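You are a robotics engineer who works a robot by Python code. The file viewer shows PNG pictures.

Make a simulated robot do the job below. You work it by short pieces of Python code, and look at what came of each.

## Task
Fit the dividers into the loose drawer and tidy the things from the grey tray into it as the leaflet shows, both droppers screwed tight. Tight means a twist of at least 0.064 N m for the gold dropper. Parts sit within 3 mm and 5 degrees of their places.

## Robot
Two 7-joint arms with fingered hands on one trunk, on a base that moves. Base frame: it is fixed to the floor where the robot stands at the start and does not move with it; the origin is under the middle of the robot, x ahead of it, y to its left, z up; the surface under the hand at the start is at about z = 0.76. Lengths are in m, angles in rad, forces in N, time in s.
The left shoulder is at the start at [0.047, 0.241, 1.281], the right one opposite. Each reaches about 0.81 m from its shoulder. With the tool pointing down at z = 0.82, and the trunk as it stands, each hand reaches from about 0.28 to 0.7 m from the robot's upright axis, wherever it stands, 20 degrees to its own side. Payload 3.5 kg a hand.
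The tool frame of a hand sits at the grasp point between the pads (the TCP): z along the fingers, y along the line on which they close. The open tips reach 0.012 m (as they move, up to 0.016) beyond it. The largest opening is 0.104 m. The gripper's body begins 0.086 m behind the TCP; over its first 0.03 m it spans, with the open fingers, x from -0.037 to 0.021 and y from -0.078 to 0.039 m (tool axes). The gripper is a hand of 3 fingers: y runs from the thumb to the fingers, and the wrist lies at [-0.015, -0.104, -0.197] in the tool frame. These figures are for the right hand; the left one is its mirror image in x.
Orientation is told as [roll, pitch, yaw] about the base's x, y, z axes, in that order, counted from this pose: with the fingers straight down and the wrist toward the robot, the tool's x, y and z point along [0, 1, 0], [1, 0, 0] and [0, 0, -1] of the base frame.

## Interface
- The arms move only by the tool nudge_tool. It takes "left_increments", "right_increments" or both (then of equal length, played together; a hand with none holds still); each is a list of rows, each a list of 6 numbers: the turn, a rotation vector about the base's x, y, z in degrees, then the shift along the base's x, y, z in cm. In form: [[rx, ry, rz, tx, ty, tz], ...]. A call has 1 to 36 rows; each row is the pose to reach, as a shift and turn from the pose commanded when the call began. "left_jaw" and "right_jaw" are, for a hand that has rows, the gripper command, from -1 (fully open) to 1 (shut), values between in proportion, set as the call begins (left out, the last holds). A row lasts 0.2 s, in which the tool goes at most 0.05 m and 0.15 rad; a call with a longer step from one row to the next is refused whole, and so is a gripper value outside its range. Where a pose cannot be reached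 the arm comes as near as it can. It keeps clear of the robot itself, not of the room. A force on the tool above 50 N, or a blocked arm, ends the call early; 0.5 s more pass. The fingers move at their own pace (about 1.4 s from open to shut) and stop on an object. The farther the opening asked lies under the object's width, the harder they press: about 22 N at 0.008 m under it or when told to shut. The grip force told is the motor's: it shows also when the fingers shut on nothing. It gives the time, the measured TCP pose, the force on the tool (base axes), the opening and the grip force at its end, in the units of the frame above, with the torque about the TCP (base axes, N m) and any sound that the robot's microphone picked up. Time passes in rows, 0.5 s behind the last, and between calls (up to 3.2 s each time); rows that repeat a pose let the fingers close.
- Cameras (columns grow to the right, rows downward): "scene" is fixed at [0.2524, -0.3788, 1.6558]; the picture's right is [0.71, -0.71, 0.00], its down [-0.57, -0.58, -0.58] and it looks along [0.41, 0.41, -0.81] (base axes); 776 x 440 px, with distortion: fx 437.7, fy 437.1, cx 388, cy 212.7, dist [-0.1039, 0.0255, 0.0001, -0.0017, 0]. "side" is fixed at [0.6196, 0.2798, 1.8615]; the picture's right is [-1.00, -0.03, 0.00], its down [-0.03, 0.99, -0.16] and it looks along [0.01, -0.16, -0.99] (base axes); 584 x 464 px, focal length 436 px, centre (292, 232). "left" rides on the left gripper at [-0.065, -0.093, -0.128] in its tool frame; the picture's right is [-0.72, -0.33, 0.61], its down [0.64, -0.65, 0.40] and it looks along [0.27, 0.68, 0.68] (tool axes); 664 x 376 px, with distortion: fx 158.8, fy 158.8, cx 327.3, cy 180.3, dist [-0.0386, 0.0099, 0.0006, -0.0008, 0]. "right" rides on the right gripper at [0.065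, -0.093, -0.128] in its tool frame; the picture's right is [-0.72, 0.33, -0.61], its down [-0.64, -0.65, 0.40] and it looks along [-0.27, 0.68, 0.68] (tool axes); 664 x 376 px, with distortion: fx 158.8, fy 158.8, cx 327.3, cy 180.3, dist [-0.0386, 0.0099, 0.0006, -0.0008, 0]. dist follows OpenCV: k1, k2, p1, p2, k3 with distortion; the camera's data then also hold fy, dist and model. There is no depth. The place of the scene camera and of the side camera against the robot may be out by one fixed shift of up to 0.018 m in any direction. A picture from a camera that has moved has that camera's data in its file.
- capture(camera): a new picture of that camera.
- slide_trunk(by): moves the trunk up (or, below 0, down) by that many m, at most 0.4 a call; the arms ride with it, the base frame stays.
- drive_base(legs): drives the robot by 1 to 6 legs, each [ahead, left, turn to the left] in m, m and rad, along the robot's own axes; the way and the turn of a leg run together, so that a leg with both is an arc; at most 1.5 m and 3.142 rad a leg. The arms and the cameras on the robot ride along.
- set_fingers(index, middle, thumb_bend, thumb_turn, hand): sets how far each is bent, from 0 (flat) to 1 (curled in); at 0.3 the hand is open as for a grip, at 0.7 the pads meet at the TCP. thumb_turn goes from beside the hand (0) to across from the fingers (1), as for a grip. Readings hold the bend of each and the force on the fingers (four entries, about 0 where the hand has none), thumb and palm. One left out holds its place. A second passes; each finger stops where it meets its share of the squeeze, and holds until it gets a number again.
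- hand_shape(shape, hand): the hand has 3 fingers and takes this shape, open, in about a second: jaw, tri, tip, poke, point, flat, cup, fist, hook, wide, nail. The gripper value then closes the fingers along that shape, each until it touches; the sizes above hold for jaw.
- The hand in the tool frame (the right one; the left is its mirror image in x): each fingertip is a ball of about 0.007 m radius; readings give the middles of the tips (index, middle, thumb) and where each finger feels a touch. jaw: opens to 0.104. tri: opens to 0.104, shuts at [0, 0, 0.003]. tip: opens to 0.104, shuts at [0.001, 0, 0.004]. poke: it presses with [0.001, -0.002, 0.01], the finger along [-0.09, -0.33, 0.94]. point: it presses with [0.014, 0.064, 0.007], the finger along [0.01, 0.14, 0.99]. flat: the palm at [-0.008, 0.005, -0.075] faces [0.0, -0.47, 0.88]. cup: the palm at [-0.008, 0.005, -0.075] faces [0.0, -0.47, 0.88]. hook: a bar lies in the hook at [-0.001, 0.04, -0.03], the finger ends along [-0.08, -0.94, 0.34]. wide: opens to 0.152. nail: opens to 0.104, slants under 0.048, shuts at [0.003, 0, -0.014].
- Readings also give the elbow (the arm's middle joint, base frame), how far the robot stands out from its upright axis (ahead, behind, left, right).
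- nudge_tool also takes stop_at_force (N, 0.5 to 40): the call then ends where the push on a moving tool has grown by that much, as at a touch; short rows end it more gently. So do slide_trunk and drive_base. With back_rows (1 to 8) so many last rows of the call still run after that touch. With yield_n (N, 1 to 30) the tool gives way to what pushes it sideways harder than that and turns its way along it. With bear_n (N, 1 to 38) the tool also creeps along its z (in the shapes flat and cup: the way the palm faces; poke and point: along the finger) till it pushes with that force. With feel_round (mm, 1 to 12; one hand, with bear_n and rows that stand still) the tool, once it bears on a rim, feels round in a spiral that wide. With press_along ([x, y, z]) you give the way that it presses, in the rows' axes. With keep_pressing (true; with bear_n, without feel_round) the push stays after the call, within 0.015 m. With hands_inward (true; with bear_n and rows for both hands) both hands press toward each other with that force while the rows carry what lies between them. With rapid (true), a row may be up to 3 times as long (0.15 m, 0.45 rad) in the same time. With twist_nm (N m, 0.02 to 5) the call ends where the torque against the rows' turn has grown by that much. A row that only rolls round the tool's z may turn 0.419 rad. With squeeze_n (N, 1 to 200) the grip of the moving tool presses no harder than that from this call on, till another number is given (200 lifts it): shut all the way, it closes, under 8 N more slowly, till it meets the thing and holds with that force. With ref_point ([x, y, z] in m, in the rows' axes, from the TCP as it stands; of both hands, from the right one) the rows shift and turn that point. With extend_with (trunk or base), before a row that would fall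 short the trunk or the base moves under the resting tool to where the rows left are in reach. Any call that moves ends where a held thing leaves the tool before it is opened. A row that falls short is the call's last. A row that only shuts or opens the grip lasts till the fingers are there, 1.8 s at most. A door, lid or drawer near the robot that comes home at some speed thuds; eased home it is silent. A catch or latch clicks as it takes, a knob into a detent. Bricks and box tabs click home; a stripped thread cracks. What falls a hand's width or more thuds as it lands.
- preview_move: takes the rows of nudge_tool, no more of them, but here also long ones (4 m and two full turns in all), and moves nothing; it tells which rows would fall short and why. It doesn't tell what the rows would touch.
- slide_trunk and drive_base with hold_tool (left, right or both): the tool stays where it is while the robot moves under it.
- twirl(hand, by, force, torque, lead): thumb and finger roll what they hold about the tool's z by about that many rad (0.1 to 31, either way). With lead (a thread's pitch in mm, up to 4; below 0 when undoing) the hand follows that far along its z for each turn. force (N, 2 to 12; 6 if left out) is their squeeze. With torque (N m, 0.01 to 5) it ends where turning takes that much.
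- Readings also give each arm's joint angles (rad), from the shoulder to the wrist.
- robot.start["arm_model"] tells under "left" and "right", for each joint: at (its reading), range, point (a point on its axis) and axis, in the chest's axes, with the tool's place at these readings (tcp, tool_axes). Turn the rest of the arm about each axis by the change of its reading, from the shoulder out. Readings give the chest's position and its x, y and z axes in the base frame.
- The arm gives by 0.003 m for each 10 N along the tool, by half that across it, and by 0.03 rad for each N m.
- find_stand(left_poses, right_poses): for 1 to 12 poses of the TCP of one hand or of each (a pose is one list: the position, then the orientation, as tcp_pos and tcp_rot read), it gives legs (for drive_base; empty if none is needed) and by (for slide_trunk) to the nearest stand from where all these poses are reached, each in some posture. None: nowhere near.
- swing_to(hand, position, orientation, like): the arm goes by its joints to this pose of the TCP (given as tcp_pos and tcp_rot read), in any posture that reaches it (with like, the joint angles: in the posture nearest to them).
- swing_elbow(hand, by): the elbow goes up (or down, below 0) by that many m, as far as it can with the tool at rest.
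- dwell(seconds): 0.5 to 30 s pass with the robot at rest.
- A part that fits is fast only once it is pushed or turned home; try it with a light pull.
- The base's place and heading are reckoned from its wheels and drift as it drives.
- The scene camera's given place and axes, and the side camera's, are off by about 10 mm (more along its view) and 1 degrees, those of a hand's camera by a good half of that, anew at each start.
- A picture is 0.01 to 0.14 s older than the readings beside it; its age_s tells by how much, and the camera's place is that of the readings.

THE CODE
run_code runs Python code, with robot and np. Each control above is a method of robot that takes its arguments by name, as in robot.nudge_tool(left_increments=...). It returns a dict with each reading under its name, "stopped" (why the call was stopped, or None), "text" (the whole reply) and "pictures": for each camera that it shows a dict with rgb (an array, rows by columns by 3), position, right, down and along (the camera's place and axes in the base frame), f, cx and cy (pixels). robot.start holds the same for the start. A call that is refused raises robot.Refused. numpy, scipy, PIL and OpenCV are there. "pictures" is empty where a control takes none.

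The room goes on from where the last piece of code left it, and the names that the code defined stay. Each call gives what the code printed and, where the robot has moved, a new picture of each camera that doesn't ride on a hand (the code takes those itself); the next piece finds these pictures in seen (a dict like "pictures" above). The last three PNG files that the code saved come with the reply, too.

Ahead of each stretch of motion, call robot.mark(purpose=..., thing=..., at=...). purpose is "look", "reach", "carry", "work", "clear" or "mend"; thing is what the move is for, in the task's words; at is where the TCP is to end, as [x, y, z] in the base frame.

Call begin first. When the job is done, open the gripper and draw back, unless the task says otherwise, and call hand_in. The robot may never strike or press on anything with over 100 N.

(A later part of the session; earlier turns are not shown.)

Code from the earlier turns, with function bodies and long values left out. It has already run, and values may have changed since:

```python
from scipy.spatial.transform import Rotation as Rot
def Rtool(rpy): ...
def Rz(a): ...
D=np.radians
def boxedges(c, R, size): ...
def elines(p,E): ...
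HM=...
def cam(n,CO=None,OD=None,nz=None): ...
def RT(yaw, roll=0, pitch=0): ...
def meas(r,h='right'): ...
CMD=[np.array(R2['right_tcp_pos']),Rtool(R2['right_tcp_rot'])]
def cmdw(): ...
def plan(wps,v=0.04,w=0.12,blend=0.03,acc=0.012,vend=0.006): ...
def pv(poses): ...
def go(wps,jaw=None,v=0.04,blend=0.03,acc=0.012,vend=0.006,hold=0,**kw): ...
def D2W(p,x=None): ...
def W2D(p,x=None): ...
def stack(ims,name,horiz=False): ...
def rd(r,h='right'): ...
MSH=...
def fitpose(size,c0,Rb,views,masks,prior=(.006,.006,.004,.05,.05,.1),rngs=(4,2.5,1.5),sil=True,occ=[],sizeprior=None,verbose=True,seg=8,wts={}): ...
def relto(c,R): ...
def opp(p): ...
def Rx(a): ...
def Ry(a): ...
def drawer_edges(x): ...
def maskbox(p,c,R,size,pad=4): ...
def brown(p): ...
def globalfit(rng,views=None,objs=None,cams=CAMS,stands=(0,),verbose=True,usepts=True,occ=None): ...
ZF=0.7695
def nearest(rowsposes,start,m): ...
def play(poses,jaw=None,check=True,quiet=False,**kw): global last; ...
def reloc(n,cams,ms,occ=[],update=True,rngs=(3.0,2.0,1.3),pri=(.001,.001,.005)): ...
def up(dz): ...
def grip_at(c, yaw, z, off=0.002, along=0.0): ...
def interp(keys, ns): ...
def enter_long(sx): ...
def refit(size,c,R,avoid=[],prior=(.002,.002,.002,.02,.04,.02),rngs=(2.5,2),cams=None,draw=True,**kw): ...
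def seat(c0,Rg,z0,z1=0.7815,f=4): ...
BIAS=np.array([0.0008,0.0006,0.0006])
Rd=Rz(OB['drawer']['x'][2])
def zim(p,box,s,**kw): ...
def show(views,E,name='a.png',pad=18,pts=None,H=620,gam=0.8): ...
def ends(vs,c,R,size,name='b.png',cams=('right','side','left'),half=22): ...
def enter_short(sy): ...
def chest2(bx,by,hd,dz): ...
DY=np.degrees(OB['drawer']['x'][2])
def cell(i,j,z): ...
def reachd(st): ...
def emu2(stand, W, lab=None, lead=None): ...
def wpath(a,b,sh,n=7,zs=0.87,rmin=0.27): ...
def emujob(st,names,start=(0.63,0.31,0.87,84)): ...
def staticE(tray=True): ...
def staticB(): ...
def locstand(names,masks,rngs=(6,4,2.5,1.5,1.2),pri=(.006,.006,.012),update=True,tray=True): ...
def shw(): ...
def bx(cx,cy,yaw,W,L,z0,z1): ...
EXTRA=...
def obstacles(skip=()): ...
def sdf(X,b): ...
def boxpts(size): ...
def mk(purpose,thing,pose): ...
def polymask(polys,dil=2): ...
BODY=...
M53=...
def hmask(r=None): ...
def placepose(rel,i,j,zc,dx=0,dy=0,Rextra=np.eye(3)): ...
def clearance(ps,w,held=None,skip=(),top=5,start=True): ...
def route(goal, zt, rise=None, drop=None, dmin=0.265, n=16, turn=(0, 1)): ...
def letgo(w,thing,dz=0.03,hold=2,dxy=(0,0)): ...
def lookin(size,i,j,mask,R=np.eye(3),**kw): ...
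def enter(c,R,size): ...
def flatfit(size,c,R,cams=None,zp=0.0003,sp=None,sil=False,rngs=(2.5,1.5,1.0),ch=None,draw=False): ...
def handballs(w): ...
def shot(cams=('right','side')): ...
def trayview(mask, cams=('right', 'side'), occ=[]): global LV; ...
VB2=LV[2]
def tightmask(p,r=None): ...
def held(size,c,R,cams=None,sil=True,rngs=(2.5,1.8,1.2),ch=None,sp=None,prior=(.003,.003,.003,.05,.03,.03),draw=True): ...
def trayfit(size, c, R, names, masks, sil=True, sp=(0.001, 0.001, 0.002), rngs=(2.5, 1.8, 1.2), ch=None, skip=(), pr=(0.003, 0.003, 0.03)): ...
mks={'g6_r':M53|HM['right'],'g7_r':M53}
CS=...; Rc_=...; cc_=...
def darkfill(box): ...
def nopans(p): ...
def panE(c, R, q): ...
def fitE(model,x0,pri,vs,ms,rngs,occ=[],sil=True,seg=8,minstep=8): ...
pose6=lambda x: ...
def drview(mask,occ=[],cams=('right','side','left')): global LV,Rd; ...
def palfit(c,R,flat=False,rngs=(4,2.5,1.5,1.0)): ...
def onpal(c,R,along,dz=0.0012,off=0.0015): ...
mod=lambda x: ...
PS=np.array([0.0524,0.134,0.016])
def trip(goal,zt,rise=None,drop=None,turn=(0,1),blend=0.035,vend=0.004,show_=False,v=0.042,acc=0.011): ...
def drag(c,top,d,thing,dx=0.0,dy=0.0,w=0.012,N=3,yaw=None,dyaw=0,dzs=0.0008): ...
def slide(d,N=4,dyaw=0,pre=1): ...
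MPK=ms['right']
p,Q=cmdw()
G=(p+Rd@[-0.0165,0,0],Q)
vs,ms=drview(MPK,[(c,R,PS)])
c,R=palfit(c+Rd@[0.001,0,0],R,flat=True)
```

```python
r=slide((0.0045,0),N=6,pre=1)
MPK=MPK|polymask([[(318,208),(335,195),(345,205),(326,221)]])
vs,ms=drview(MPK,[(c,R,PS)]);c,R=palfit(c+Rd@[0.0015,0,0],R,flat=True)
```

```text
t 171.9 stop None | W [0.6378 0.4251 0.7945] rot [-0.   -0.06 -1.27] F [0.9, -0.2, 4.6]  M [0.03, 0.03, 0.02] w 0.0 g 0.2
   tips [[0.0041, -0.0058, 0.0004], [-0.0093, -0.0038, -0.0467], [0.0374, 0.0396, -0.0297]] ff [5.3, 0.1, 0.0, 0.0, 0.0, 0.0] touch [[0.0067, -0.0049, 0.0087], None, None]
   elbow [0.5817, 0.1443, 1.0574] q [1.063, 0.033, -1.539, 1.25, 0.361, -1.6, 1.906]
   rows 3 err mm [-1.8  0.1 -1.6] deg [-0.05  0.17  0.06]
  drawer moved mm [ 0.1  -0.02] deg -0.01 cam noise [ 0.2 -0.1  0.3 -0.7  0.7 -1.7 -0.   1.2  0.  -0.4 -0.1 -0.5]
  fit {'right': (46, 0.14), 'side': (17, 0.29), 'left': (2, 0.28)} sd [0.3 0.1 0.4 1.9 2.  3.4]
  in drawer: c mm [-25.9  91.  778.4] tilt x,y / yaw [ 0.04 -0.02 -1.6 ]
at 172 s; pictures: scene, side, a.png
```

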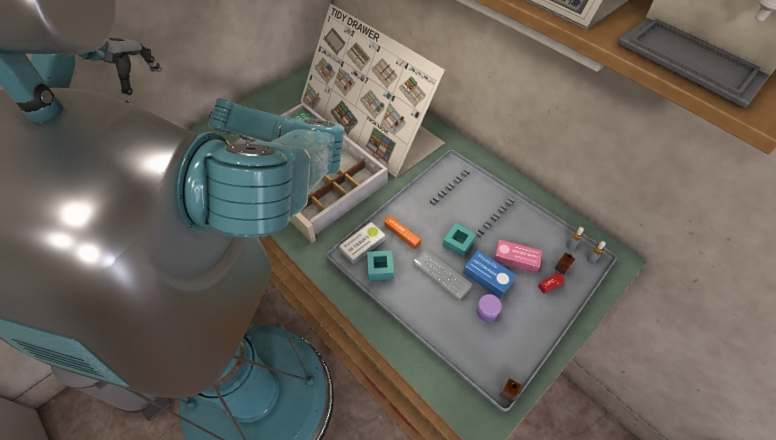

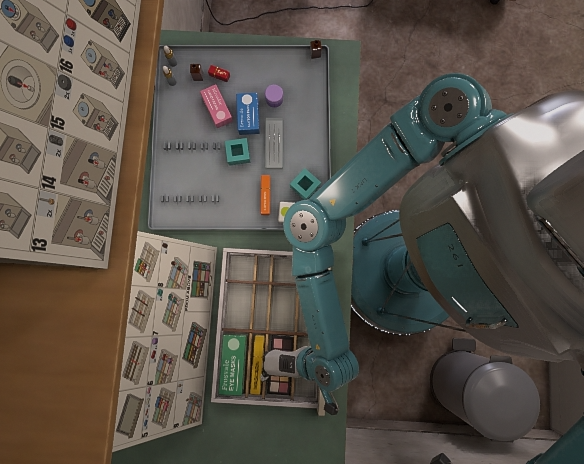

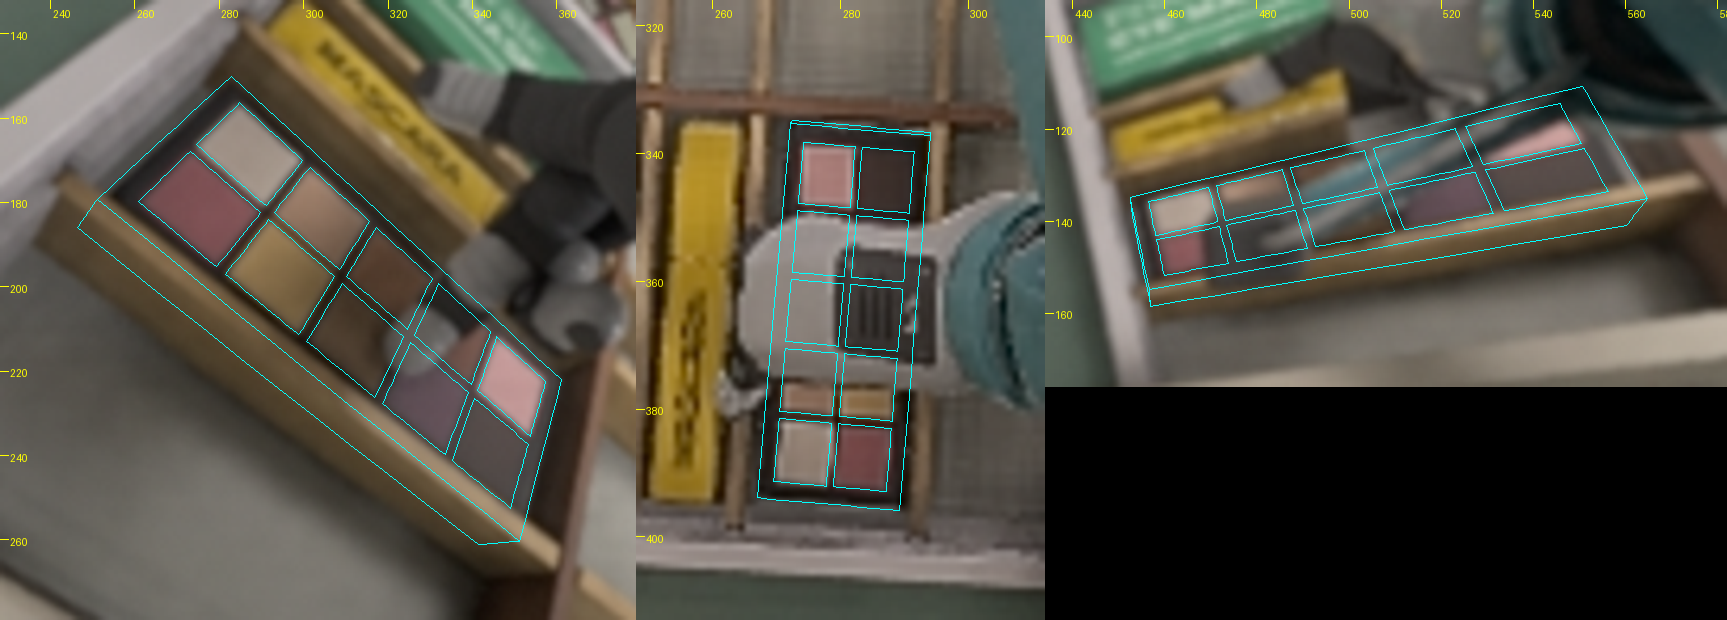

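```python
r=slide((0.008,0),N=4,pre=0)
MPK=MPK|polymask([[(315,212),(335,195),(345,205),(326,228)]])
vs,ms=drview(MPK,[(c,R,PS)]);c,R=palfit(c+Rd@[0.001,0,0],R,flat=True)
```

```text
t 172.8 stop None | W [0.6455 0.4253 0.7939] rot [ 0.    0.06 -1.27] F [-1.4, 0.5, 3.8]  M [0.04, 0.04, -0.02] w 0.0 g 0.1
   tips [[0.0035, -0.007, -0.0009], [-0.0093, -0.0038, -0.0467], [0.0374, 0.0396, -0.0297]] ff [4.2, 0.0, 0.0, 0.0, 0.0, 0.0] touch [[0.0071, -0.0058, 0.008], None, None]
   elbow [0.5823, 0.1419, 1.0575] q [1.066, 0.037, -1.532, 1.232, 0.363, -1.58, 1.892]
   rows 2 err mm [-0.3  0.3 -0.6] deg [0.   0.11 0.  ]
  drawer moved mm [ 0.02 -0.02] deg 0.0 cam noise [-1.7 -0.9  0.2 -1.   0.9  0.2 -0.1  1.2  0.  -0.4 -0.1 -0.5]
  fit {'right': (48, 0.17), 'side': (16, 0.25), 'left': (5, 0.21)} sd [0.3 0.1 0.4 1.9 2.  3.3]
  in drawer: c mm [-25.7  91.  778.1] tilt x,y / yaw [ 0.04 -0.02 -1.49]
at 173 s; pictures: scene, side, a.png
```

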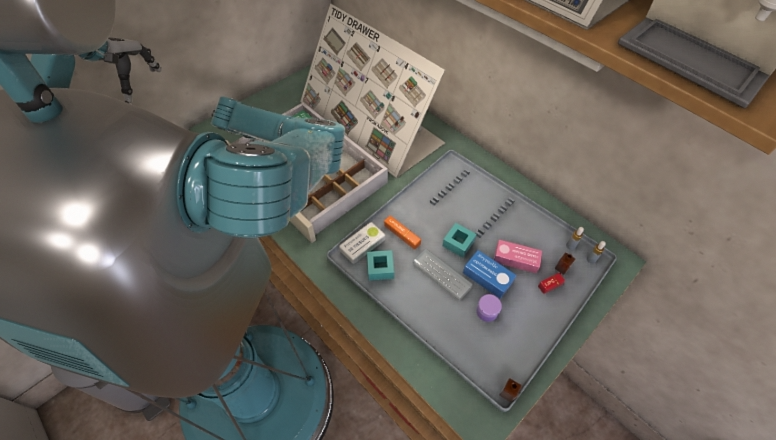

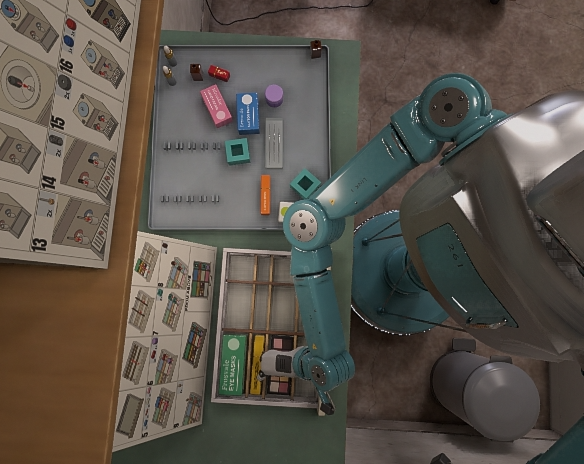

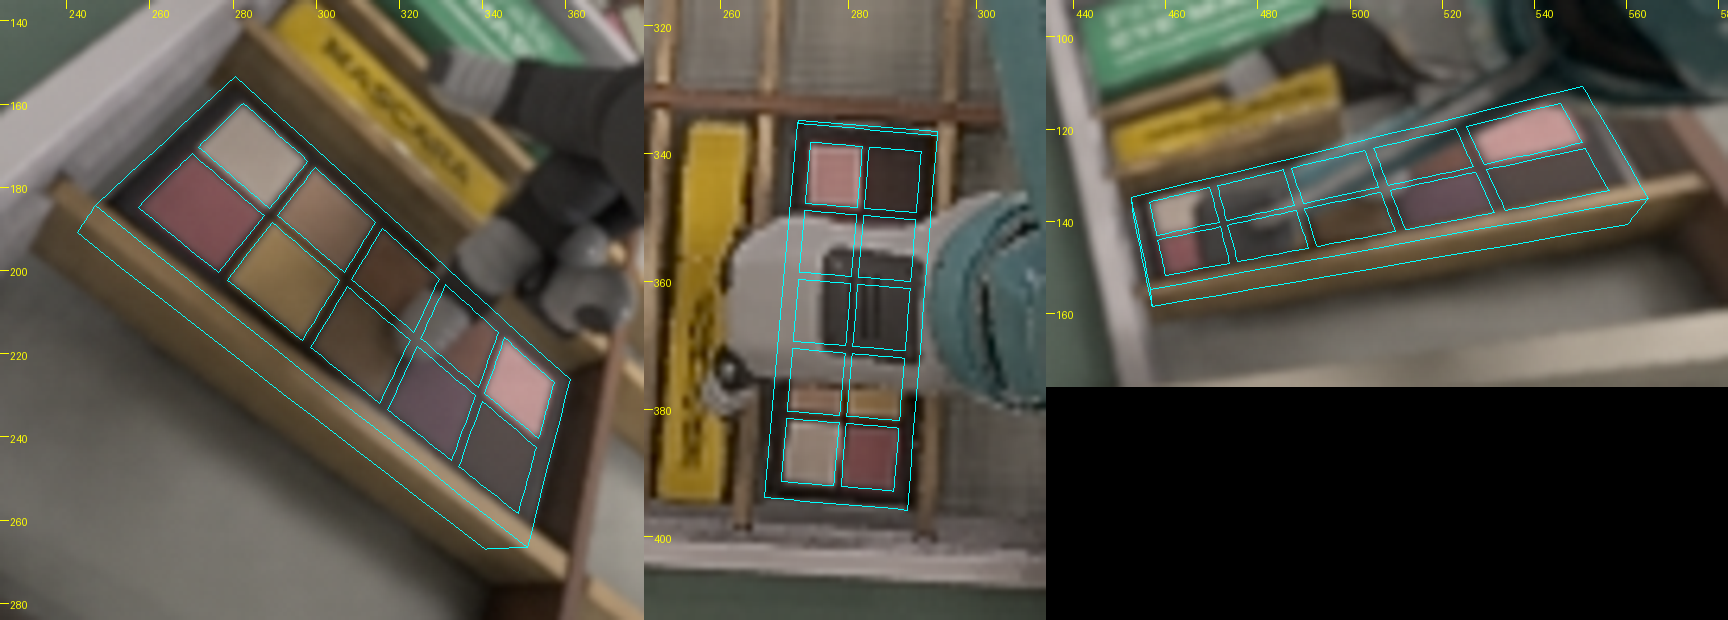

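```python
c,R=palfit(c,R,flat=True,rngs=(1.5,1))
p0,Q0=cmdw();Q=RT(DY,0,20)
A=(D2W(np.array([-0.125,0.0906-0.004,0.868])),Q)
ps=plan([(p0+[0,0,0.035],Q0),A],v=0.03,w=0.12,blend=0.02,acc=0.01,vend=0.008);print(len(ps),pv(ps))
r=play(ps)
r=robot.hand_shape(shape='flat',hand='right');last=r;rd(r)
m_=(np.array(r['right_tcp_pos']),Rtool(r['right_tcp_rot']));print('meas-cmd',(m_[0]-CMD[0])*1000)
tp,tR=meas(r);print([(W2D(tp+tR@t)*1000).round(1) for t in r['right_fingertips']])
n=shot(('right','left'))
stack([zim(cam(n+'r'),(240,90,440,300),4,gam=0.7),zim(cam(n+'l'),(420,20,660,230),4,gam=0.7)],'a.png',True)
```

```text
fit {'right': (47, 0.16), 'side': (16, 0.28), 'left': (5, 0.25)} sd [0.3 0.1 0.4 1.9 2.  3.4]
  in drawer: c mm [-25.6  91.  778.1] tilt x,y / yaw [ 0.04 -0.02 -1.44] 
7 every row is in reach
t 174.7 stop None | W [0.5446 0.4394 0.8678] rot [ 0.06 19.54 -1.67] F [0.3, -1.0, 0.2]  M [-0.02, 0.01, -0.03] w 0.0 g 0.0
   tips [[-0.0001, 0.0099, 0.0068], [-0.0093, -0.0038, -0.0467], [0.0358, 0.0385, -0.0297]] ff [0.1, 0.1, 0.1, 0.0, 0.1, 0.0] touch [None, None, None]
   elbow [0.5803, 0.1538, 1.0673] q [1.073, 0.005, -1.318, 1.464, 0.644, -1.813, 1.88]
   rows 7 err mm [ 1.9  1.  -0.2] deg [ 0.04 -0.46 -0.25]
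t 175.6 stop None | W [0.545  0.4396 0.8674] rot [ 0.06 19.54 -1.67] F [-0.5, -0.2, -0.5]  M [-0.01, 0.01, -0.01] w 0.0 g 0.0
   tips [[0.0085, 0.0942, -0.021], [-0.011, 0.1044, -0.0161], [0.0476, 0.0497, -0.0421]] ff [0.0, 0.0, 0.0, 0.0, 0.0, 0.1] touch [None, None, None]
   elbow [0.5803, 0.1538, 1.0673] q [1.073, 0.005, -1.318, 1.463, 0.644, -1.812, 1.878]
meas-cmd [ 2.2857  1.2183 -0.6   ]
[array([-26.9,  96.1, 855.7]), array([-19. ,  76.5, 847.6]), array([-61.7, 135.3, 890.5])]
at 176 s; pictures: scene, side, a.png
```

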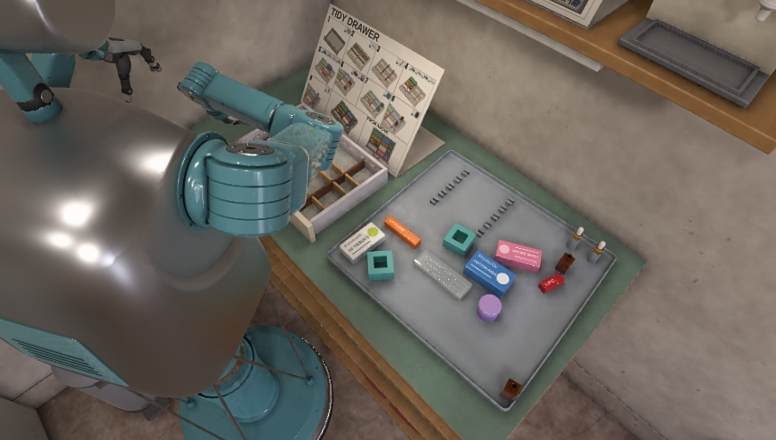

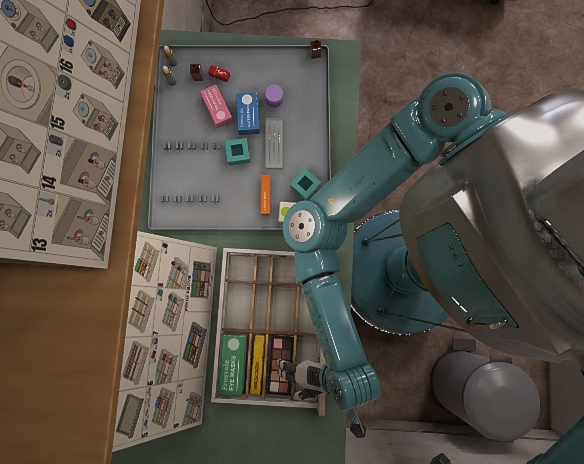

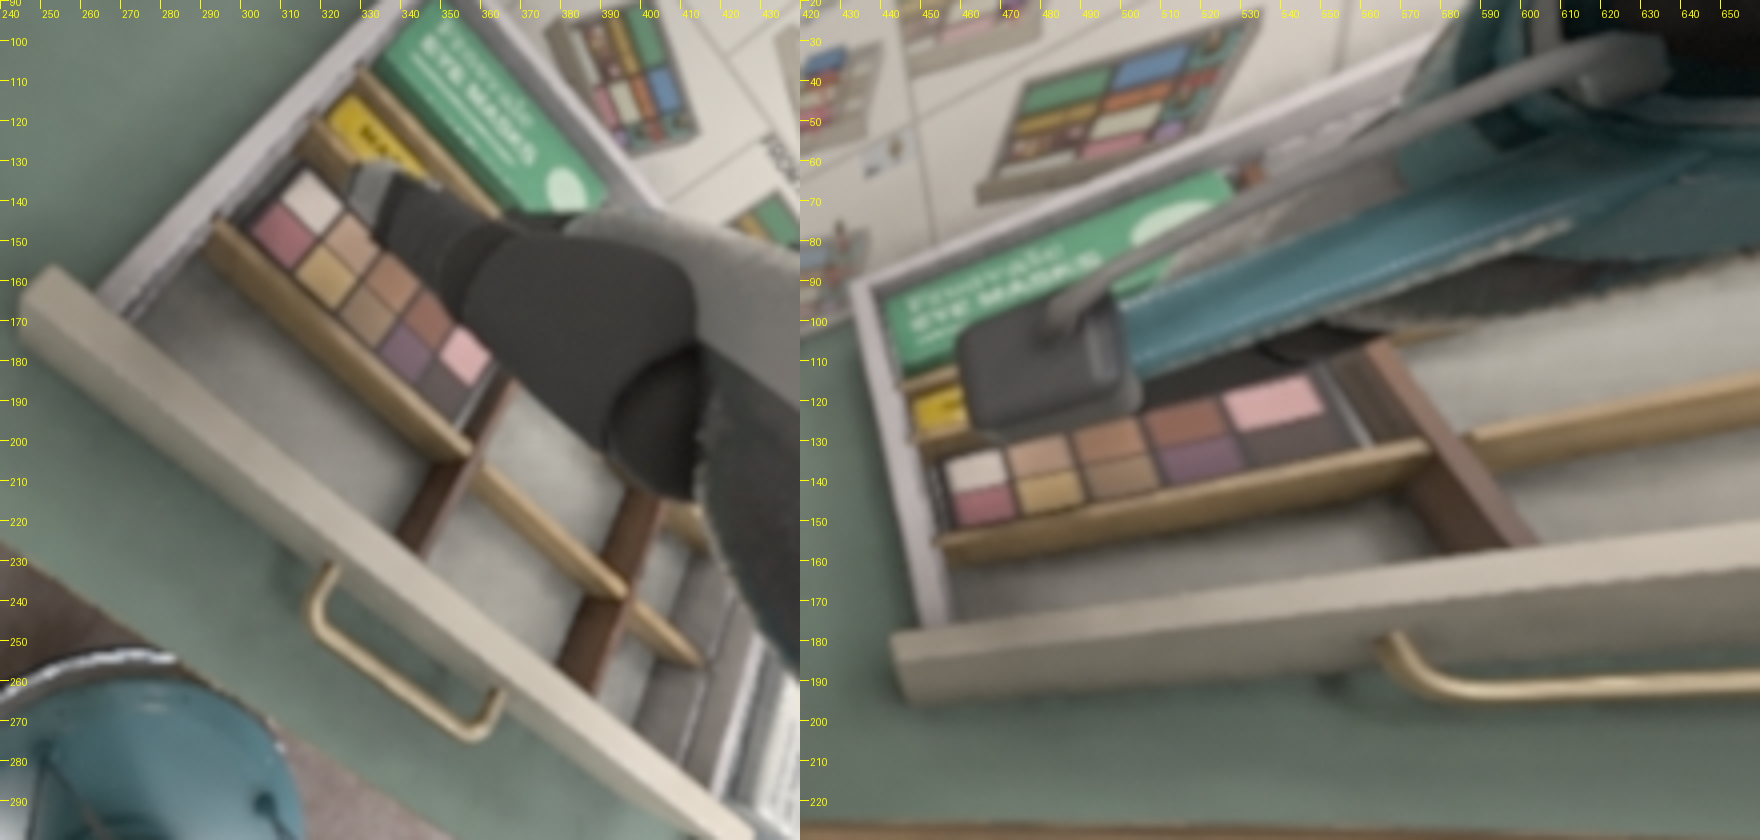

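```python
CMD[0]=CMD[0]+[0.0013,0.0005,-0.001]
p,Q=cmdw();G=(p+Rd@[-0.004,0.001,-0.0525],Q)
r=go([G],v=0.016,acc=0.008,vend=0.003)
def slide(d,N=4,dyaw=0,pre=1,**kw):
    p,Q=cmdw();dd=Rd@[d[0],d[1],0]
    return play([(p,Q)]*pre+[(p+dd/2,Rz(D(dyaw/2))@Q),(p+dd,Rz(D(dyaw))@Q)],bear_n=N,press_along=[0,0,-1],**kw)
tp,tR=meas(r);print([(W2D(tp+tR@t)*1000).round(1) for t in r['right_fingertips']])
r=slide((0.0035,0),N=4,pre=4)
tp,tR=meas(r);print([(W2D(tp+tR@t)*1000).round(1) for t in r['right_fingertips']])
MFL=polymask([BODY,[(325,132),(340,128),(365,143),(385,143),(420,170),(420,220),(392,205),(355,172),(327,146)]])
vs,ms=drview(MFL,[(c,R,PS)]);c,R=palfit(c+Rd@[0.001,0,0],R,flat=True)
```

```text
t 177.1 stop None | W [0.5404 0.4409 0.8131] rot [ 0.06 19.54 -1.67] F [-0.6, -0.2, 0.0]  M [-0.01, 0.01, 0.01] w 0.0961 g 0.0
   tips [[0.0108, 0.0955, -0.025], [-0.0114, 0.1063, -0.019], [0.04, 0.0563, -0.0469]] ff [0.0, 0.1, 0.0, 0.2, 0.1, 0.0] touch [None, None, None]
   elbow [0.5641, 0.15, 1.0461] q [0.998, -0.016, -1.367, 1.349, 0.572, -1.686, 1.864]
   rows 5 err mm [ 0.4  0.9 -1.4] deg [ 0.04 -0.46 -0.25]
[array([-29. ,  99.5, 804.7]), array([-20.9,  77.3, 795.4]), array([-58.5, 128.8, 838.5])]
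t 178.8 stop None | W [0.5445 0.4392 0.8067] rot [ 0.   19.19 -1.56] F [-0.1, -0.5, 3.3]  M [-0.06, -0.29, -0.03] w 0.0961 g 0.0
   tips [[0.0108, 0.0955, -0.025], [-0.0108, 0.1066, -0.0206], [0.0397, 0.0564, -0.0472]] ff [0.1, 2.7, 0.1, 0.0, 0.0, 0.0] touch [None, [-0.0113, 0.1087, -0.016], None]
   elbow [0.5671, 0.1515, 1.0422] q [0.993, -0.017, -1.372, 1.326, 0.562, -1.667, 1.859]
   rows 6 err mm [ 1.  -0.7 -7.8] deg [-0.02 -0.81 -0.12]
[array([-24.8,  98.2, 798.9]), array([-15.8,  76.6, 791.1]), array([-54.4, 127.1, 832.7])]
  drawer moved mm [-0.07 -0.04] deg 0.05 cam noise [ 1.  -0.1  0.6 -0.9  1.7  0.2 -0.1  1.3  0.  -0.5 -0.1 -0.6]
  fit {'right': (3, 0.05), 'side': (33, 0.19), 'left': (8, 0.21)} sd [0.3 0.2 0.6 2.  2.  6.9]
  in drawer: c mm [-22.6  91.  778.6] tilt x,y / yaw [ 0.04 -0.02 -0.58]
at 179 s; pictures: scene, side, a.png
```

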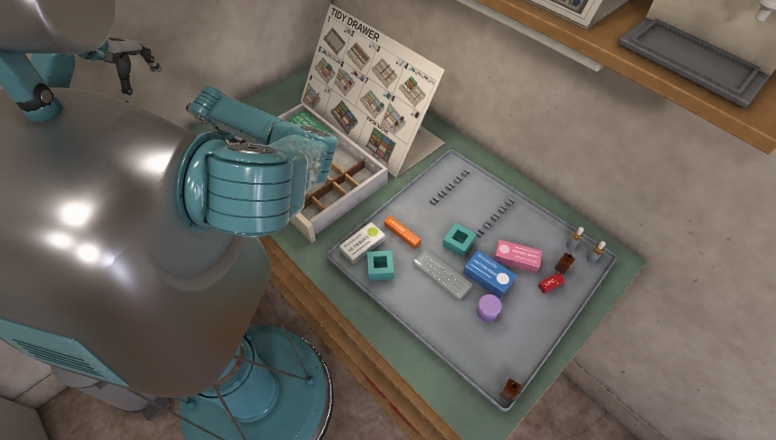

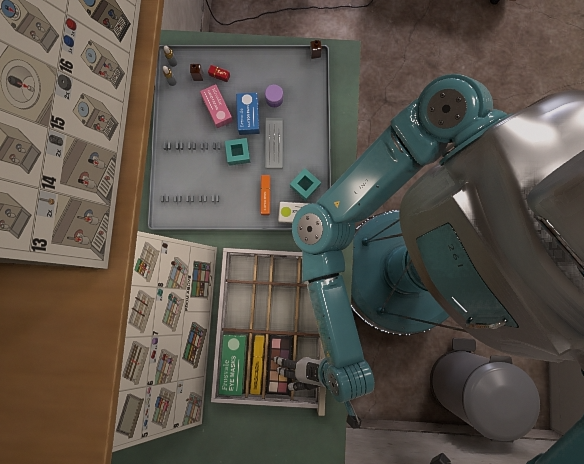

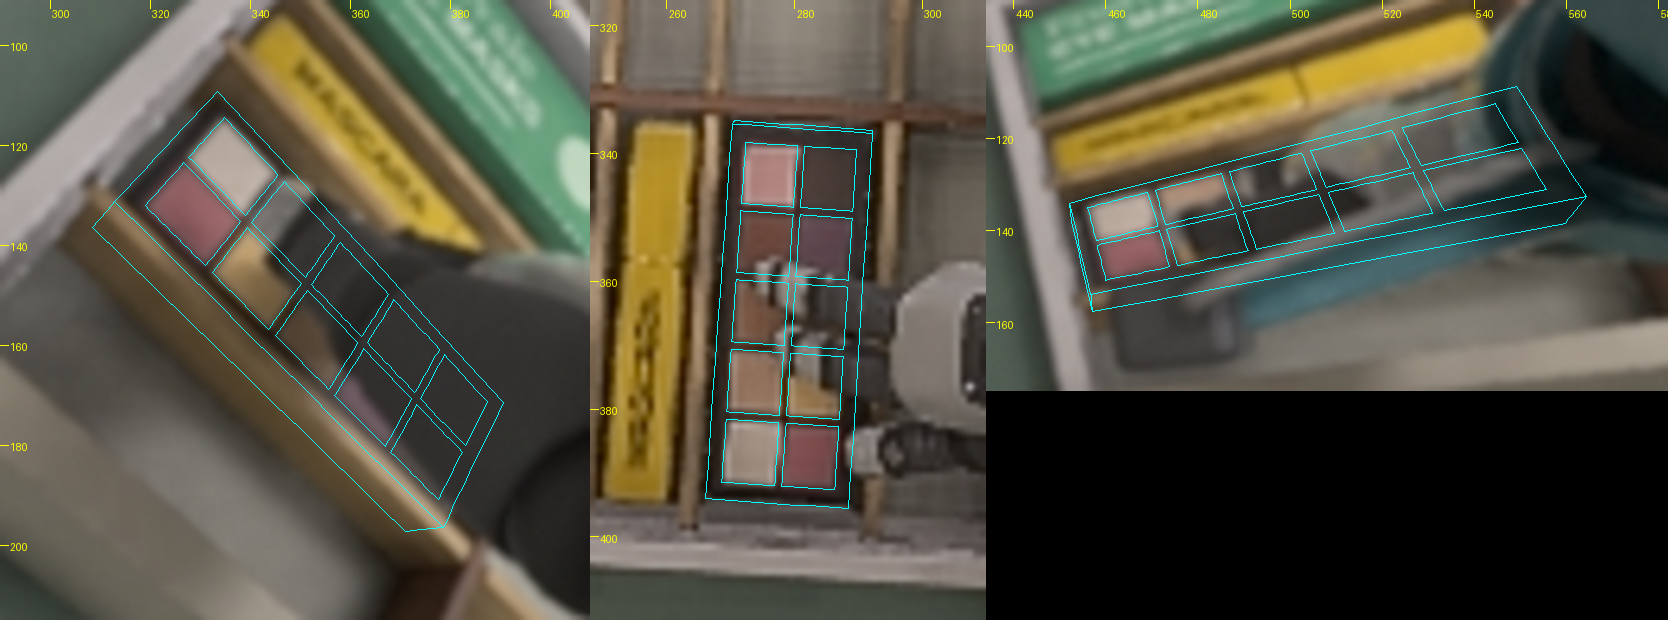

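```python
enter(np.r_[c[:2],ZF+0.0081],R,PS)
G=grip_at((0.676,-0.1118),1.9,0.7812,off=0.001);G=(G[0]-BIAS,G[1]);A=(G[0]+[0,0,0.05],G[1])
CMD[0]=CMD[0]-[0.0008,0.0006,0.002]
p0,Q0=cmdw()
ps=trip(A,0.868,rise=0.85,drop=0.835,turn=(0.02,0.6),vend=0.008,show_=True)
mk('reach','clear case',G)
r=play(ps)
r=robot.hand_shape(shape='jaw',hand='right');last=r;rd(r)
print('meas-cmd',(np.array(r['right_tcp_pos'])-CMD[0])*1000)
vs,ms=trayview(HM['right'],('right','side','scene','left'));NC=LV[2]
show({k:vs[k] for k in('right','side','scene')},boxedges(cc_,Rc_,CS),pad=20)
zim(vs['right'],(220,140,400,310),7,gam=1.2).save('b.png')
```

```text
dmin 0.262 rows 18 xmax 0.685 every row is in reach
[[ 544.  439.  816.   -2.]
 [ 544.  437.  837.   -2.]
 [ 553.  414.  855.   -1.]
 [ 567.  376.  863.   -1.]
 [ 581.  337.  869.   -1.]
 [ 596.  298.  871.   -0.]
 [ 610.  259.  870.    0.]
 [ 624.  220.  869.    1.]
 [ 639.  181.  868.    1.]
 [ 653.  142.  867.    2.]
 [ 668.  103.  866.    2.]
 [ 681.   63.  865.    2.]
 [ 685.   22.  863.    2.]
 [ 683.  -19.  857.    2.]
 [ 680.  -59.  848.    2.]
 [ 678.  -88.  841.    2.]
 [ 677. -105.  835.    2.]
 [ 676. -112.  831.    2.]]
t 182.8 stop None | W [ 0.6778 -0.111   0.8328] rot [0.11 0.63 1.94] F [0.6, 0.4, 0.5]  M [0.01, 0.01, -0.01] w 0.0961 g 0.0
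   tips [[0.0123, 0.0953, -0.025], [-0.0113, 0.1059, -0.0187], [0.0397, 0.0564, -0.0472]] ff [0.1, 0.0, 0.1, 0.1, 0.0, 0.0] touch [None, None, None]
   elbow [0.5116, -0.2781, 1.2633] q [0.827, 1.829, -1.805, 2.253, -0.127, -0.74, 2.082]
   rows 18 err mm [1.6 1.4 2.2] deg [0.09 0.63 0.04]
t 183.7 stop None | W [ 0.6779 -0.1107  0.8327] rot [0.   0.52 1.82] F [-0.8, -0.1, 0.8]  M [0.02, -0.01, -0.02] w 0.0976 g 0.1
   tips [[0.0053, 0.0633, 0.001], [-0.0112, 0.0638, 0.0028], [0.008, -0.0525, 0.0043]] ff [0.0, 0.1, 0.1, 0.0, 0.0, 0.0] touch [None, None, None]
   elbow [0.5116, -0.2781, 1.2633] q [0.826, 1.827, -1.803, 2.253, -0.124, -0.744, 2.08]
meas-cmd [1.6942 1.6727 2.1   ]
odo [0.07 1.2  1.26] sd [0.54 0.54 0.88] nz [-1.4  1.2 -0.6 -0.8  0.5 -0.5] [(154, 0.16)]
at 184 s; pictures: scene, side, a.png, b.png
```

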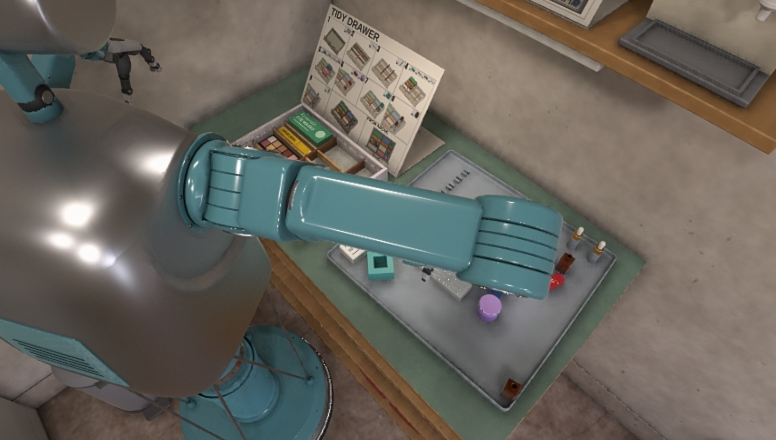

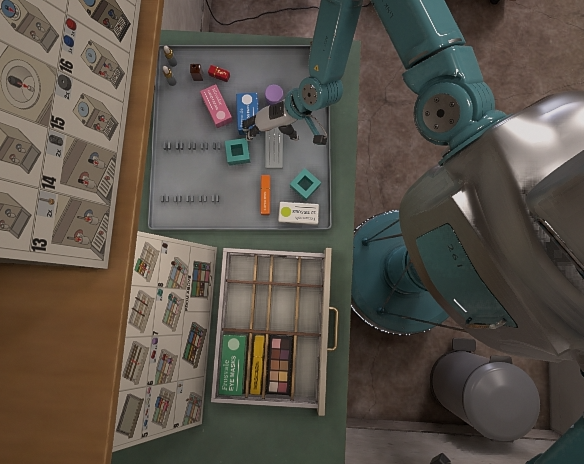

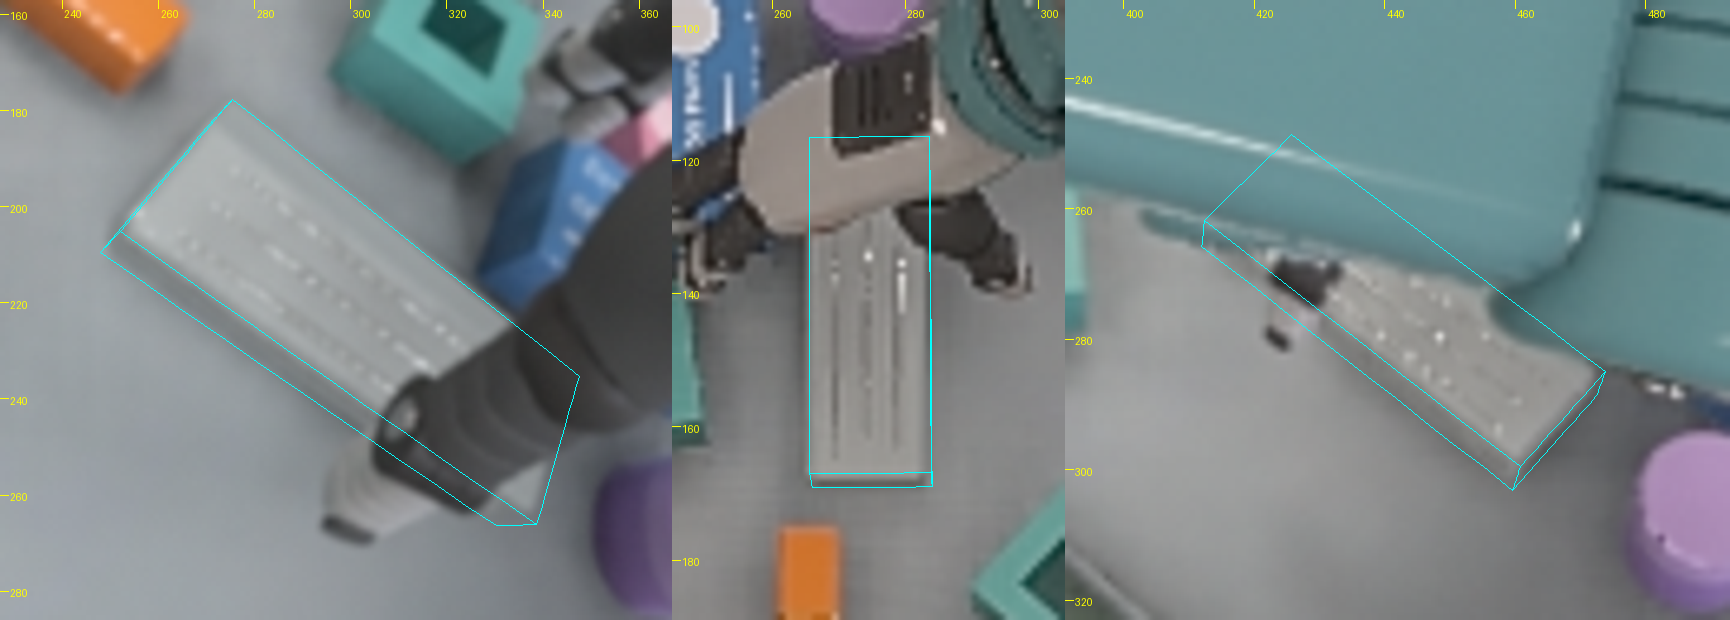

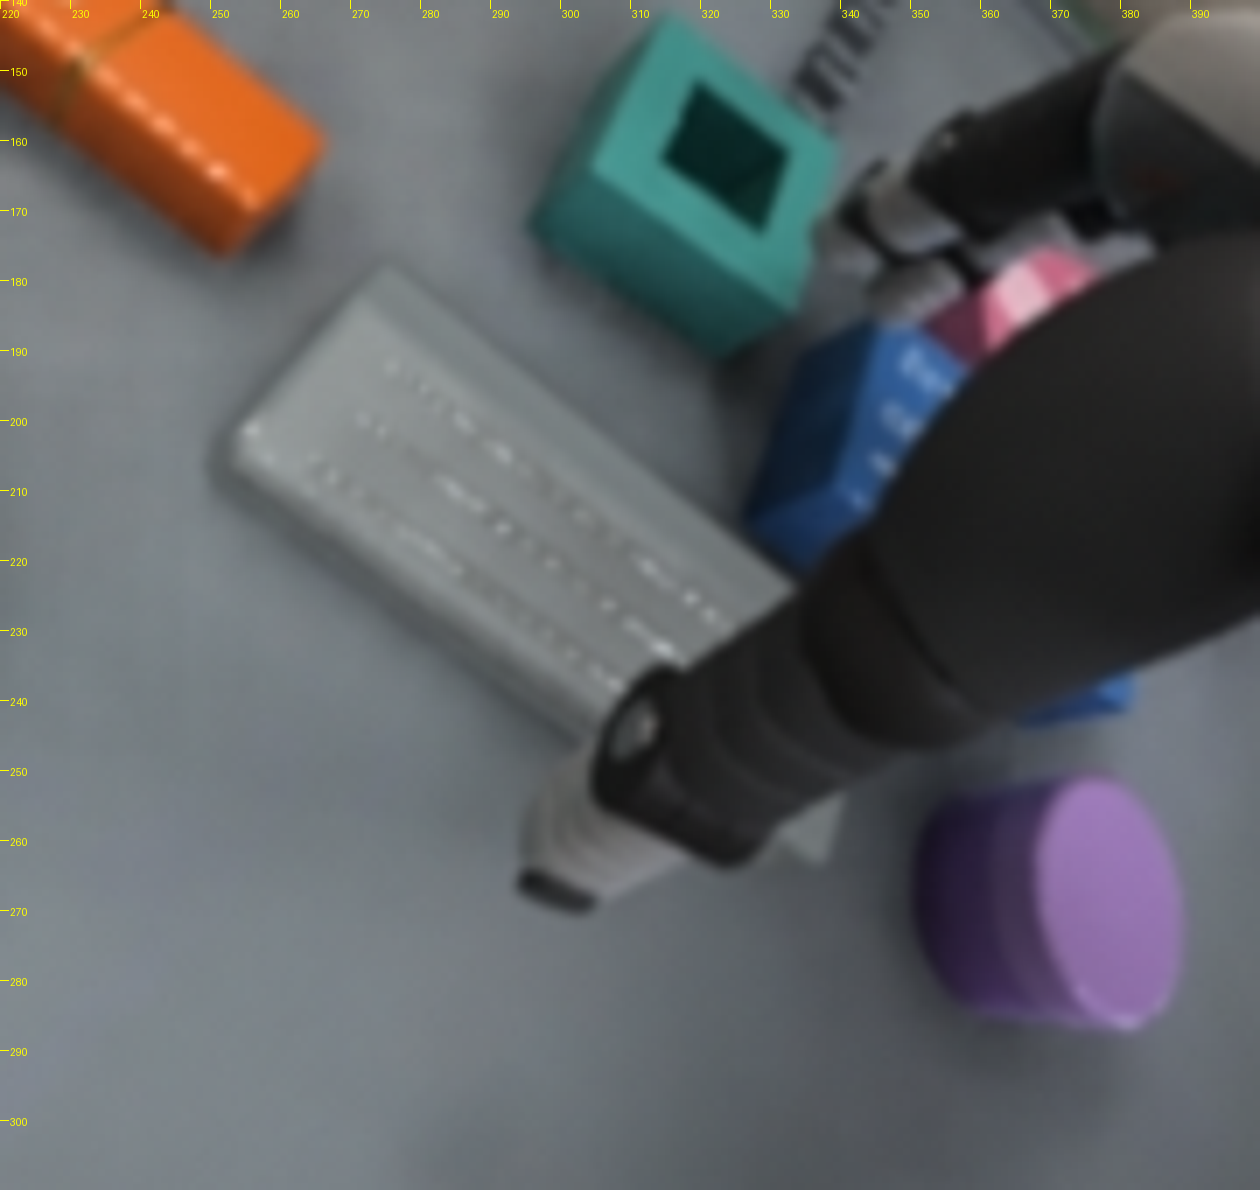

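```python
CMD[0]=CMD[0]+[0.0009,0.0009,0.0014]
MOP=polymask([BODY,[(292,266),(296,250),(306,240),(314,233),(335,222),(345,208),(362,186),(380,176),(420,172),(420,215),(380,238),(350,249),(325,266),(303,272)],[(333,178),(345,160),(378,146),(400,150),(400,176),(368,180),(345,188)]])
mk2={**mks,VB2+'r':MSH,NC+'r':MOP}
for h0 in(0.014,0.018):
  for ch in (None,):
    cc_,Rc_,CS=trayfit((0.045,0.1345,h0),(0.6762,-0.1115),Rz(D(1.7)),['g6_r','g7_r','g6_side','s2_scene',NC+'r'],mk2,skip=('clear',),rngs=(2,1.5,1.2),ch=ch)
def boost(p,lo,hi):
    q=dict(p);q['rgb']=np.clip((np.asarray(p['rgb'],float)-lo)/(hi-lo),0,1)*255;return q
p=boost(cam(NC+'r'),80,190);p2=boost(cam('g6_r'),90,190);p3=boost(cam('s2_scene'),70,190);p4=boost(cam('g6_side'),70,190)
E=boxedges(cc_,Rc_,CS)
stack([zim(p,(240,170,350,275),7,lines=elines(p,E)),zim(p,(240,170,350,275),7)],'a.png',True)
stack([zim(p2,(280,115,350,185),8),zim(p3,(405,240,480,310),8),zim(p4,(255,110,295,175),8)],'b.png',True)
```

```text
c [ 676.2 -110.9  775.9] yaw 2.34 size [ 46.  132.7  17.9] sd [0.3 0.4 6.3 0.5 0.6 0.4] {'g6_r': (11, 0.23), 'g7_r': (11, 0.21), 'g6_side': (10, 0.19), 's2_scene': (16, 0.15), 'v55_r': (14, 0.13)}
  c [ 676.1 -110.9  776.1] yaw 2.38 size [ 45.9 132.7  18.1] sd [0.3 0.4 6.3 0.5 0.6 0.4] {'g6_r': (11, 0.21), 'g7_r': (11, 0.21), 'g6_side': (10, 0.21), 's2_scene': (16, 0.16), 'v55_r': (14, 0.18)}
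at 184 s; pictures: a.png, b.png
```

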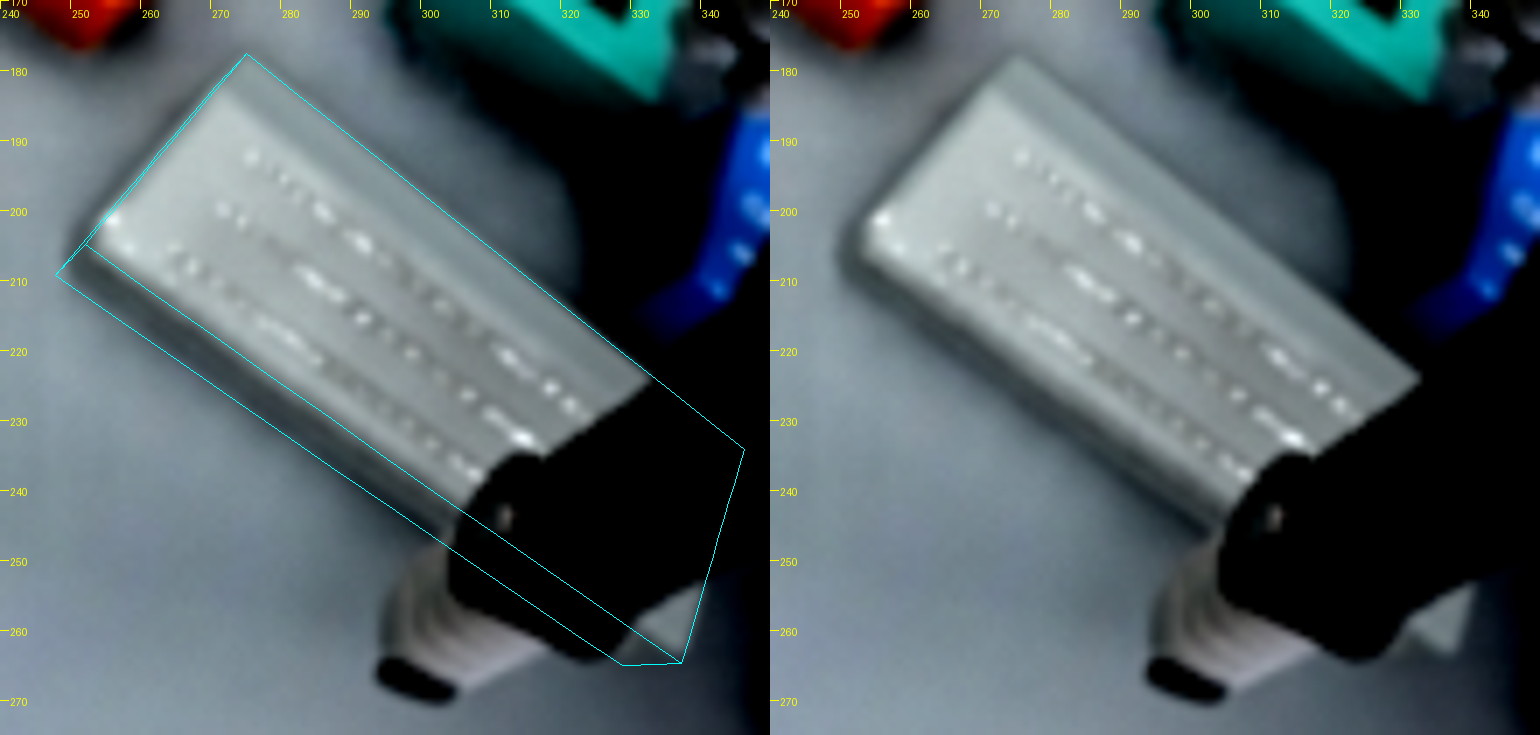

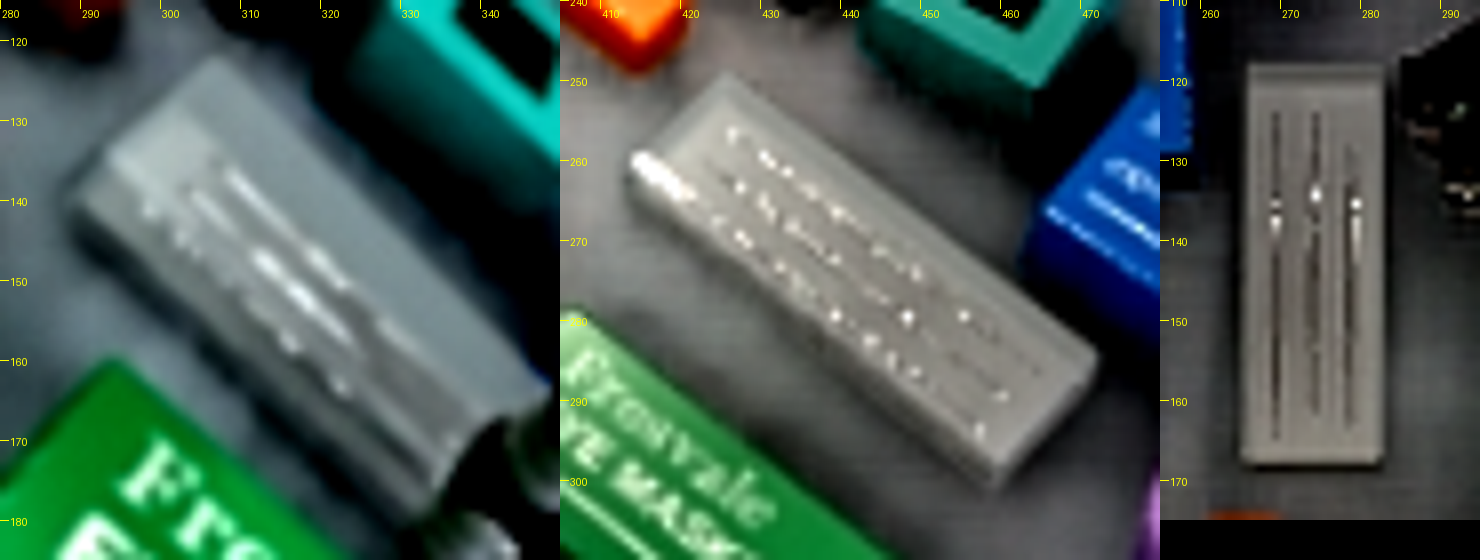

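```python
CS=np.array([0.045,0.1335,0.018]);cc_=np.array([0.6762,-0.111,0.776]);Rc_=Rz(D(2.0));EXTRA['clear']=(cc_,Rc_,CS)
G=grip_at(cc_,2.0,0.7808,off=0.001,along=0.0015);G=(G[0]-BIAS,G[1])
ps=plan([G],v=0.014,acc=0.004,vend=0.002);print(len(ps));clearance(ps,0.057)
r=play(ps,jaw=0.057)
if max(r['right_finger forces'])<0.4:
    r=play([G]*3,jaw=0.0,squeeze_n=10)
    M45=M53|polymask([[(309,233),(314,226),(345,222),(345,240),(312,244)],[(327,192),(333,182),(350,195),(347,205),(338,204)]])
    vs,ms=trayview(M45,occ=[(cc_,Rc_,CS)]);pa=vs['right']
    c,R,sz=fitpose(CS,cc_,Rc_,vs,ms,prior=(.003,.002,.0005,.005,.005,.03),rngs=(3,2,1.3),sil=True);print((c*1000).round(1),np.degrees(Rot.from_matrix(R).as_euler('xyz')).round(2))
    show(vs,boxedges(c,R,sz),pad=25);rel=relto(c,R);print(rel[0]*1000)
```

```text
7
  clearance [('hand/tray', 0.7, 7), ('hand/clear', 5.6, 7), ('hand/blue', 9.9, 7), ('hand/h1', 11.0, 7), ('hand/pink', 69.8, 7)]
t 185.7 stop None | W [ 0.6743 -0.1108  0.7804] rot [0.   0.52 1.82] F [-0.2, 0.3, -0.3]  M [-0.01, 0.0, 0.03] w 0.0577 g 0.0
   tips [[0.006, 0.0359, 0.004], [-0.0113, 0.0349, 0.0031], [-0.0005, -0.0354, 0.0036]] ff [0.0, 0.0, 0.0, 0.0, 0.0, 0.1] touch [None, None, None]
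   elbow [0.5412, -0.266, 1.2235] q [0.805, 1.658, -1.895, 2.107, -0.271, -0.784, 2.248]
   rows 7 err mm [-2.1 -0.7  0.2] deg [-0.02  0.52 -0.18]
t 187.2 stop None | W [ 0.6744 -0.1107  0.7806] rot [0.   0.52 1.82] F [0.9, 0.4, 0.2] [-0.07, 0.06, -0.01] M [-0.03, -0.02, 0.02] w 0.0399 g 9.3
   tips [[0.0067, 0.0275, 0.0035], [-0.0112, 0.0281, 0.0039], [-0.0002, -0.0289, 0.0036]] ff [6.0, 3.7, 0.0, 0.0, 9.4, 0.0] touch [[0.0061, 0.023, 0.0047], [-0.0109, 0.0223, 0.0041], [0.0004, -0.0231, 0.0028]]
   elbow [0.5412, -0.266, 1.2235] q [0.805, 1.66, -1.895, 2.108, -0.271, -0.784, 2.248]
   rows 3 err mm [-2.  -0.6  0.4] deg [-0.02  0.52 -0.18]
odo [-0.07  0.95  1.5 ] sd [0.53 0.53 0.89] nz [-0.9 -0.8 -0.1 -1.   0.1 -0.3] [(151, 0.22)]
  fit {'right': (10, 0.17), 'side': (3, 0.32)} sd mm [0.7 1.  0.5] deg [0.28 0.28 0.8 ]
[ 675.7 -113.9  775.9] [-0.01  0.01  3.26]
[-3.7635 -0.7382  4.2943]
at 187 s; pictures: scene, side, a.png
```

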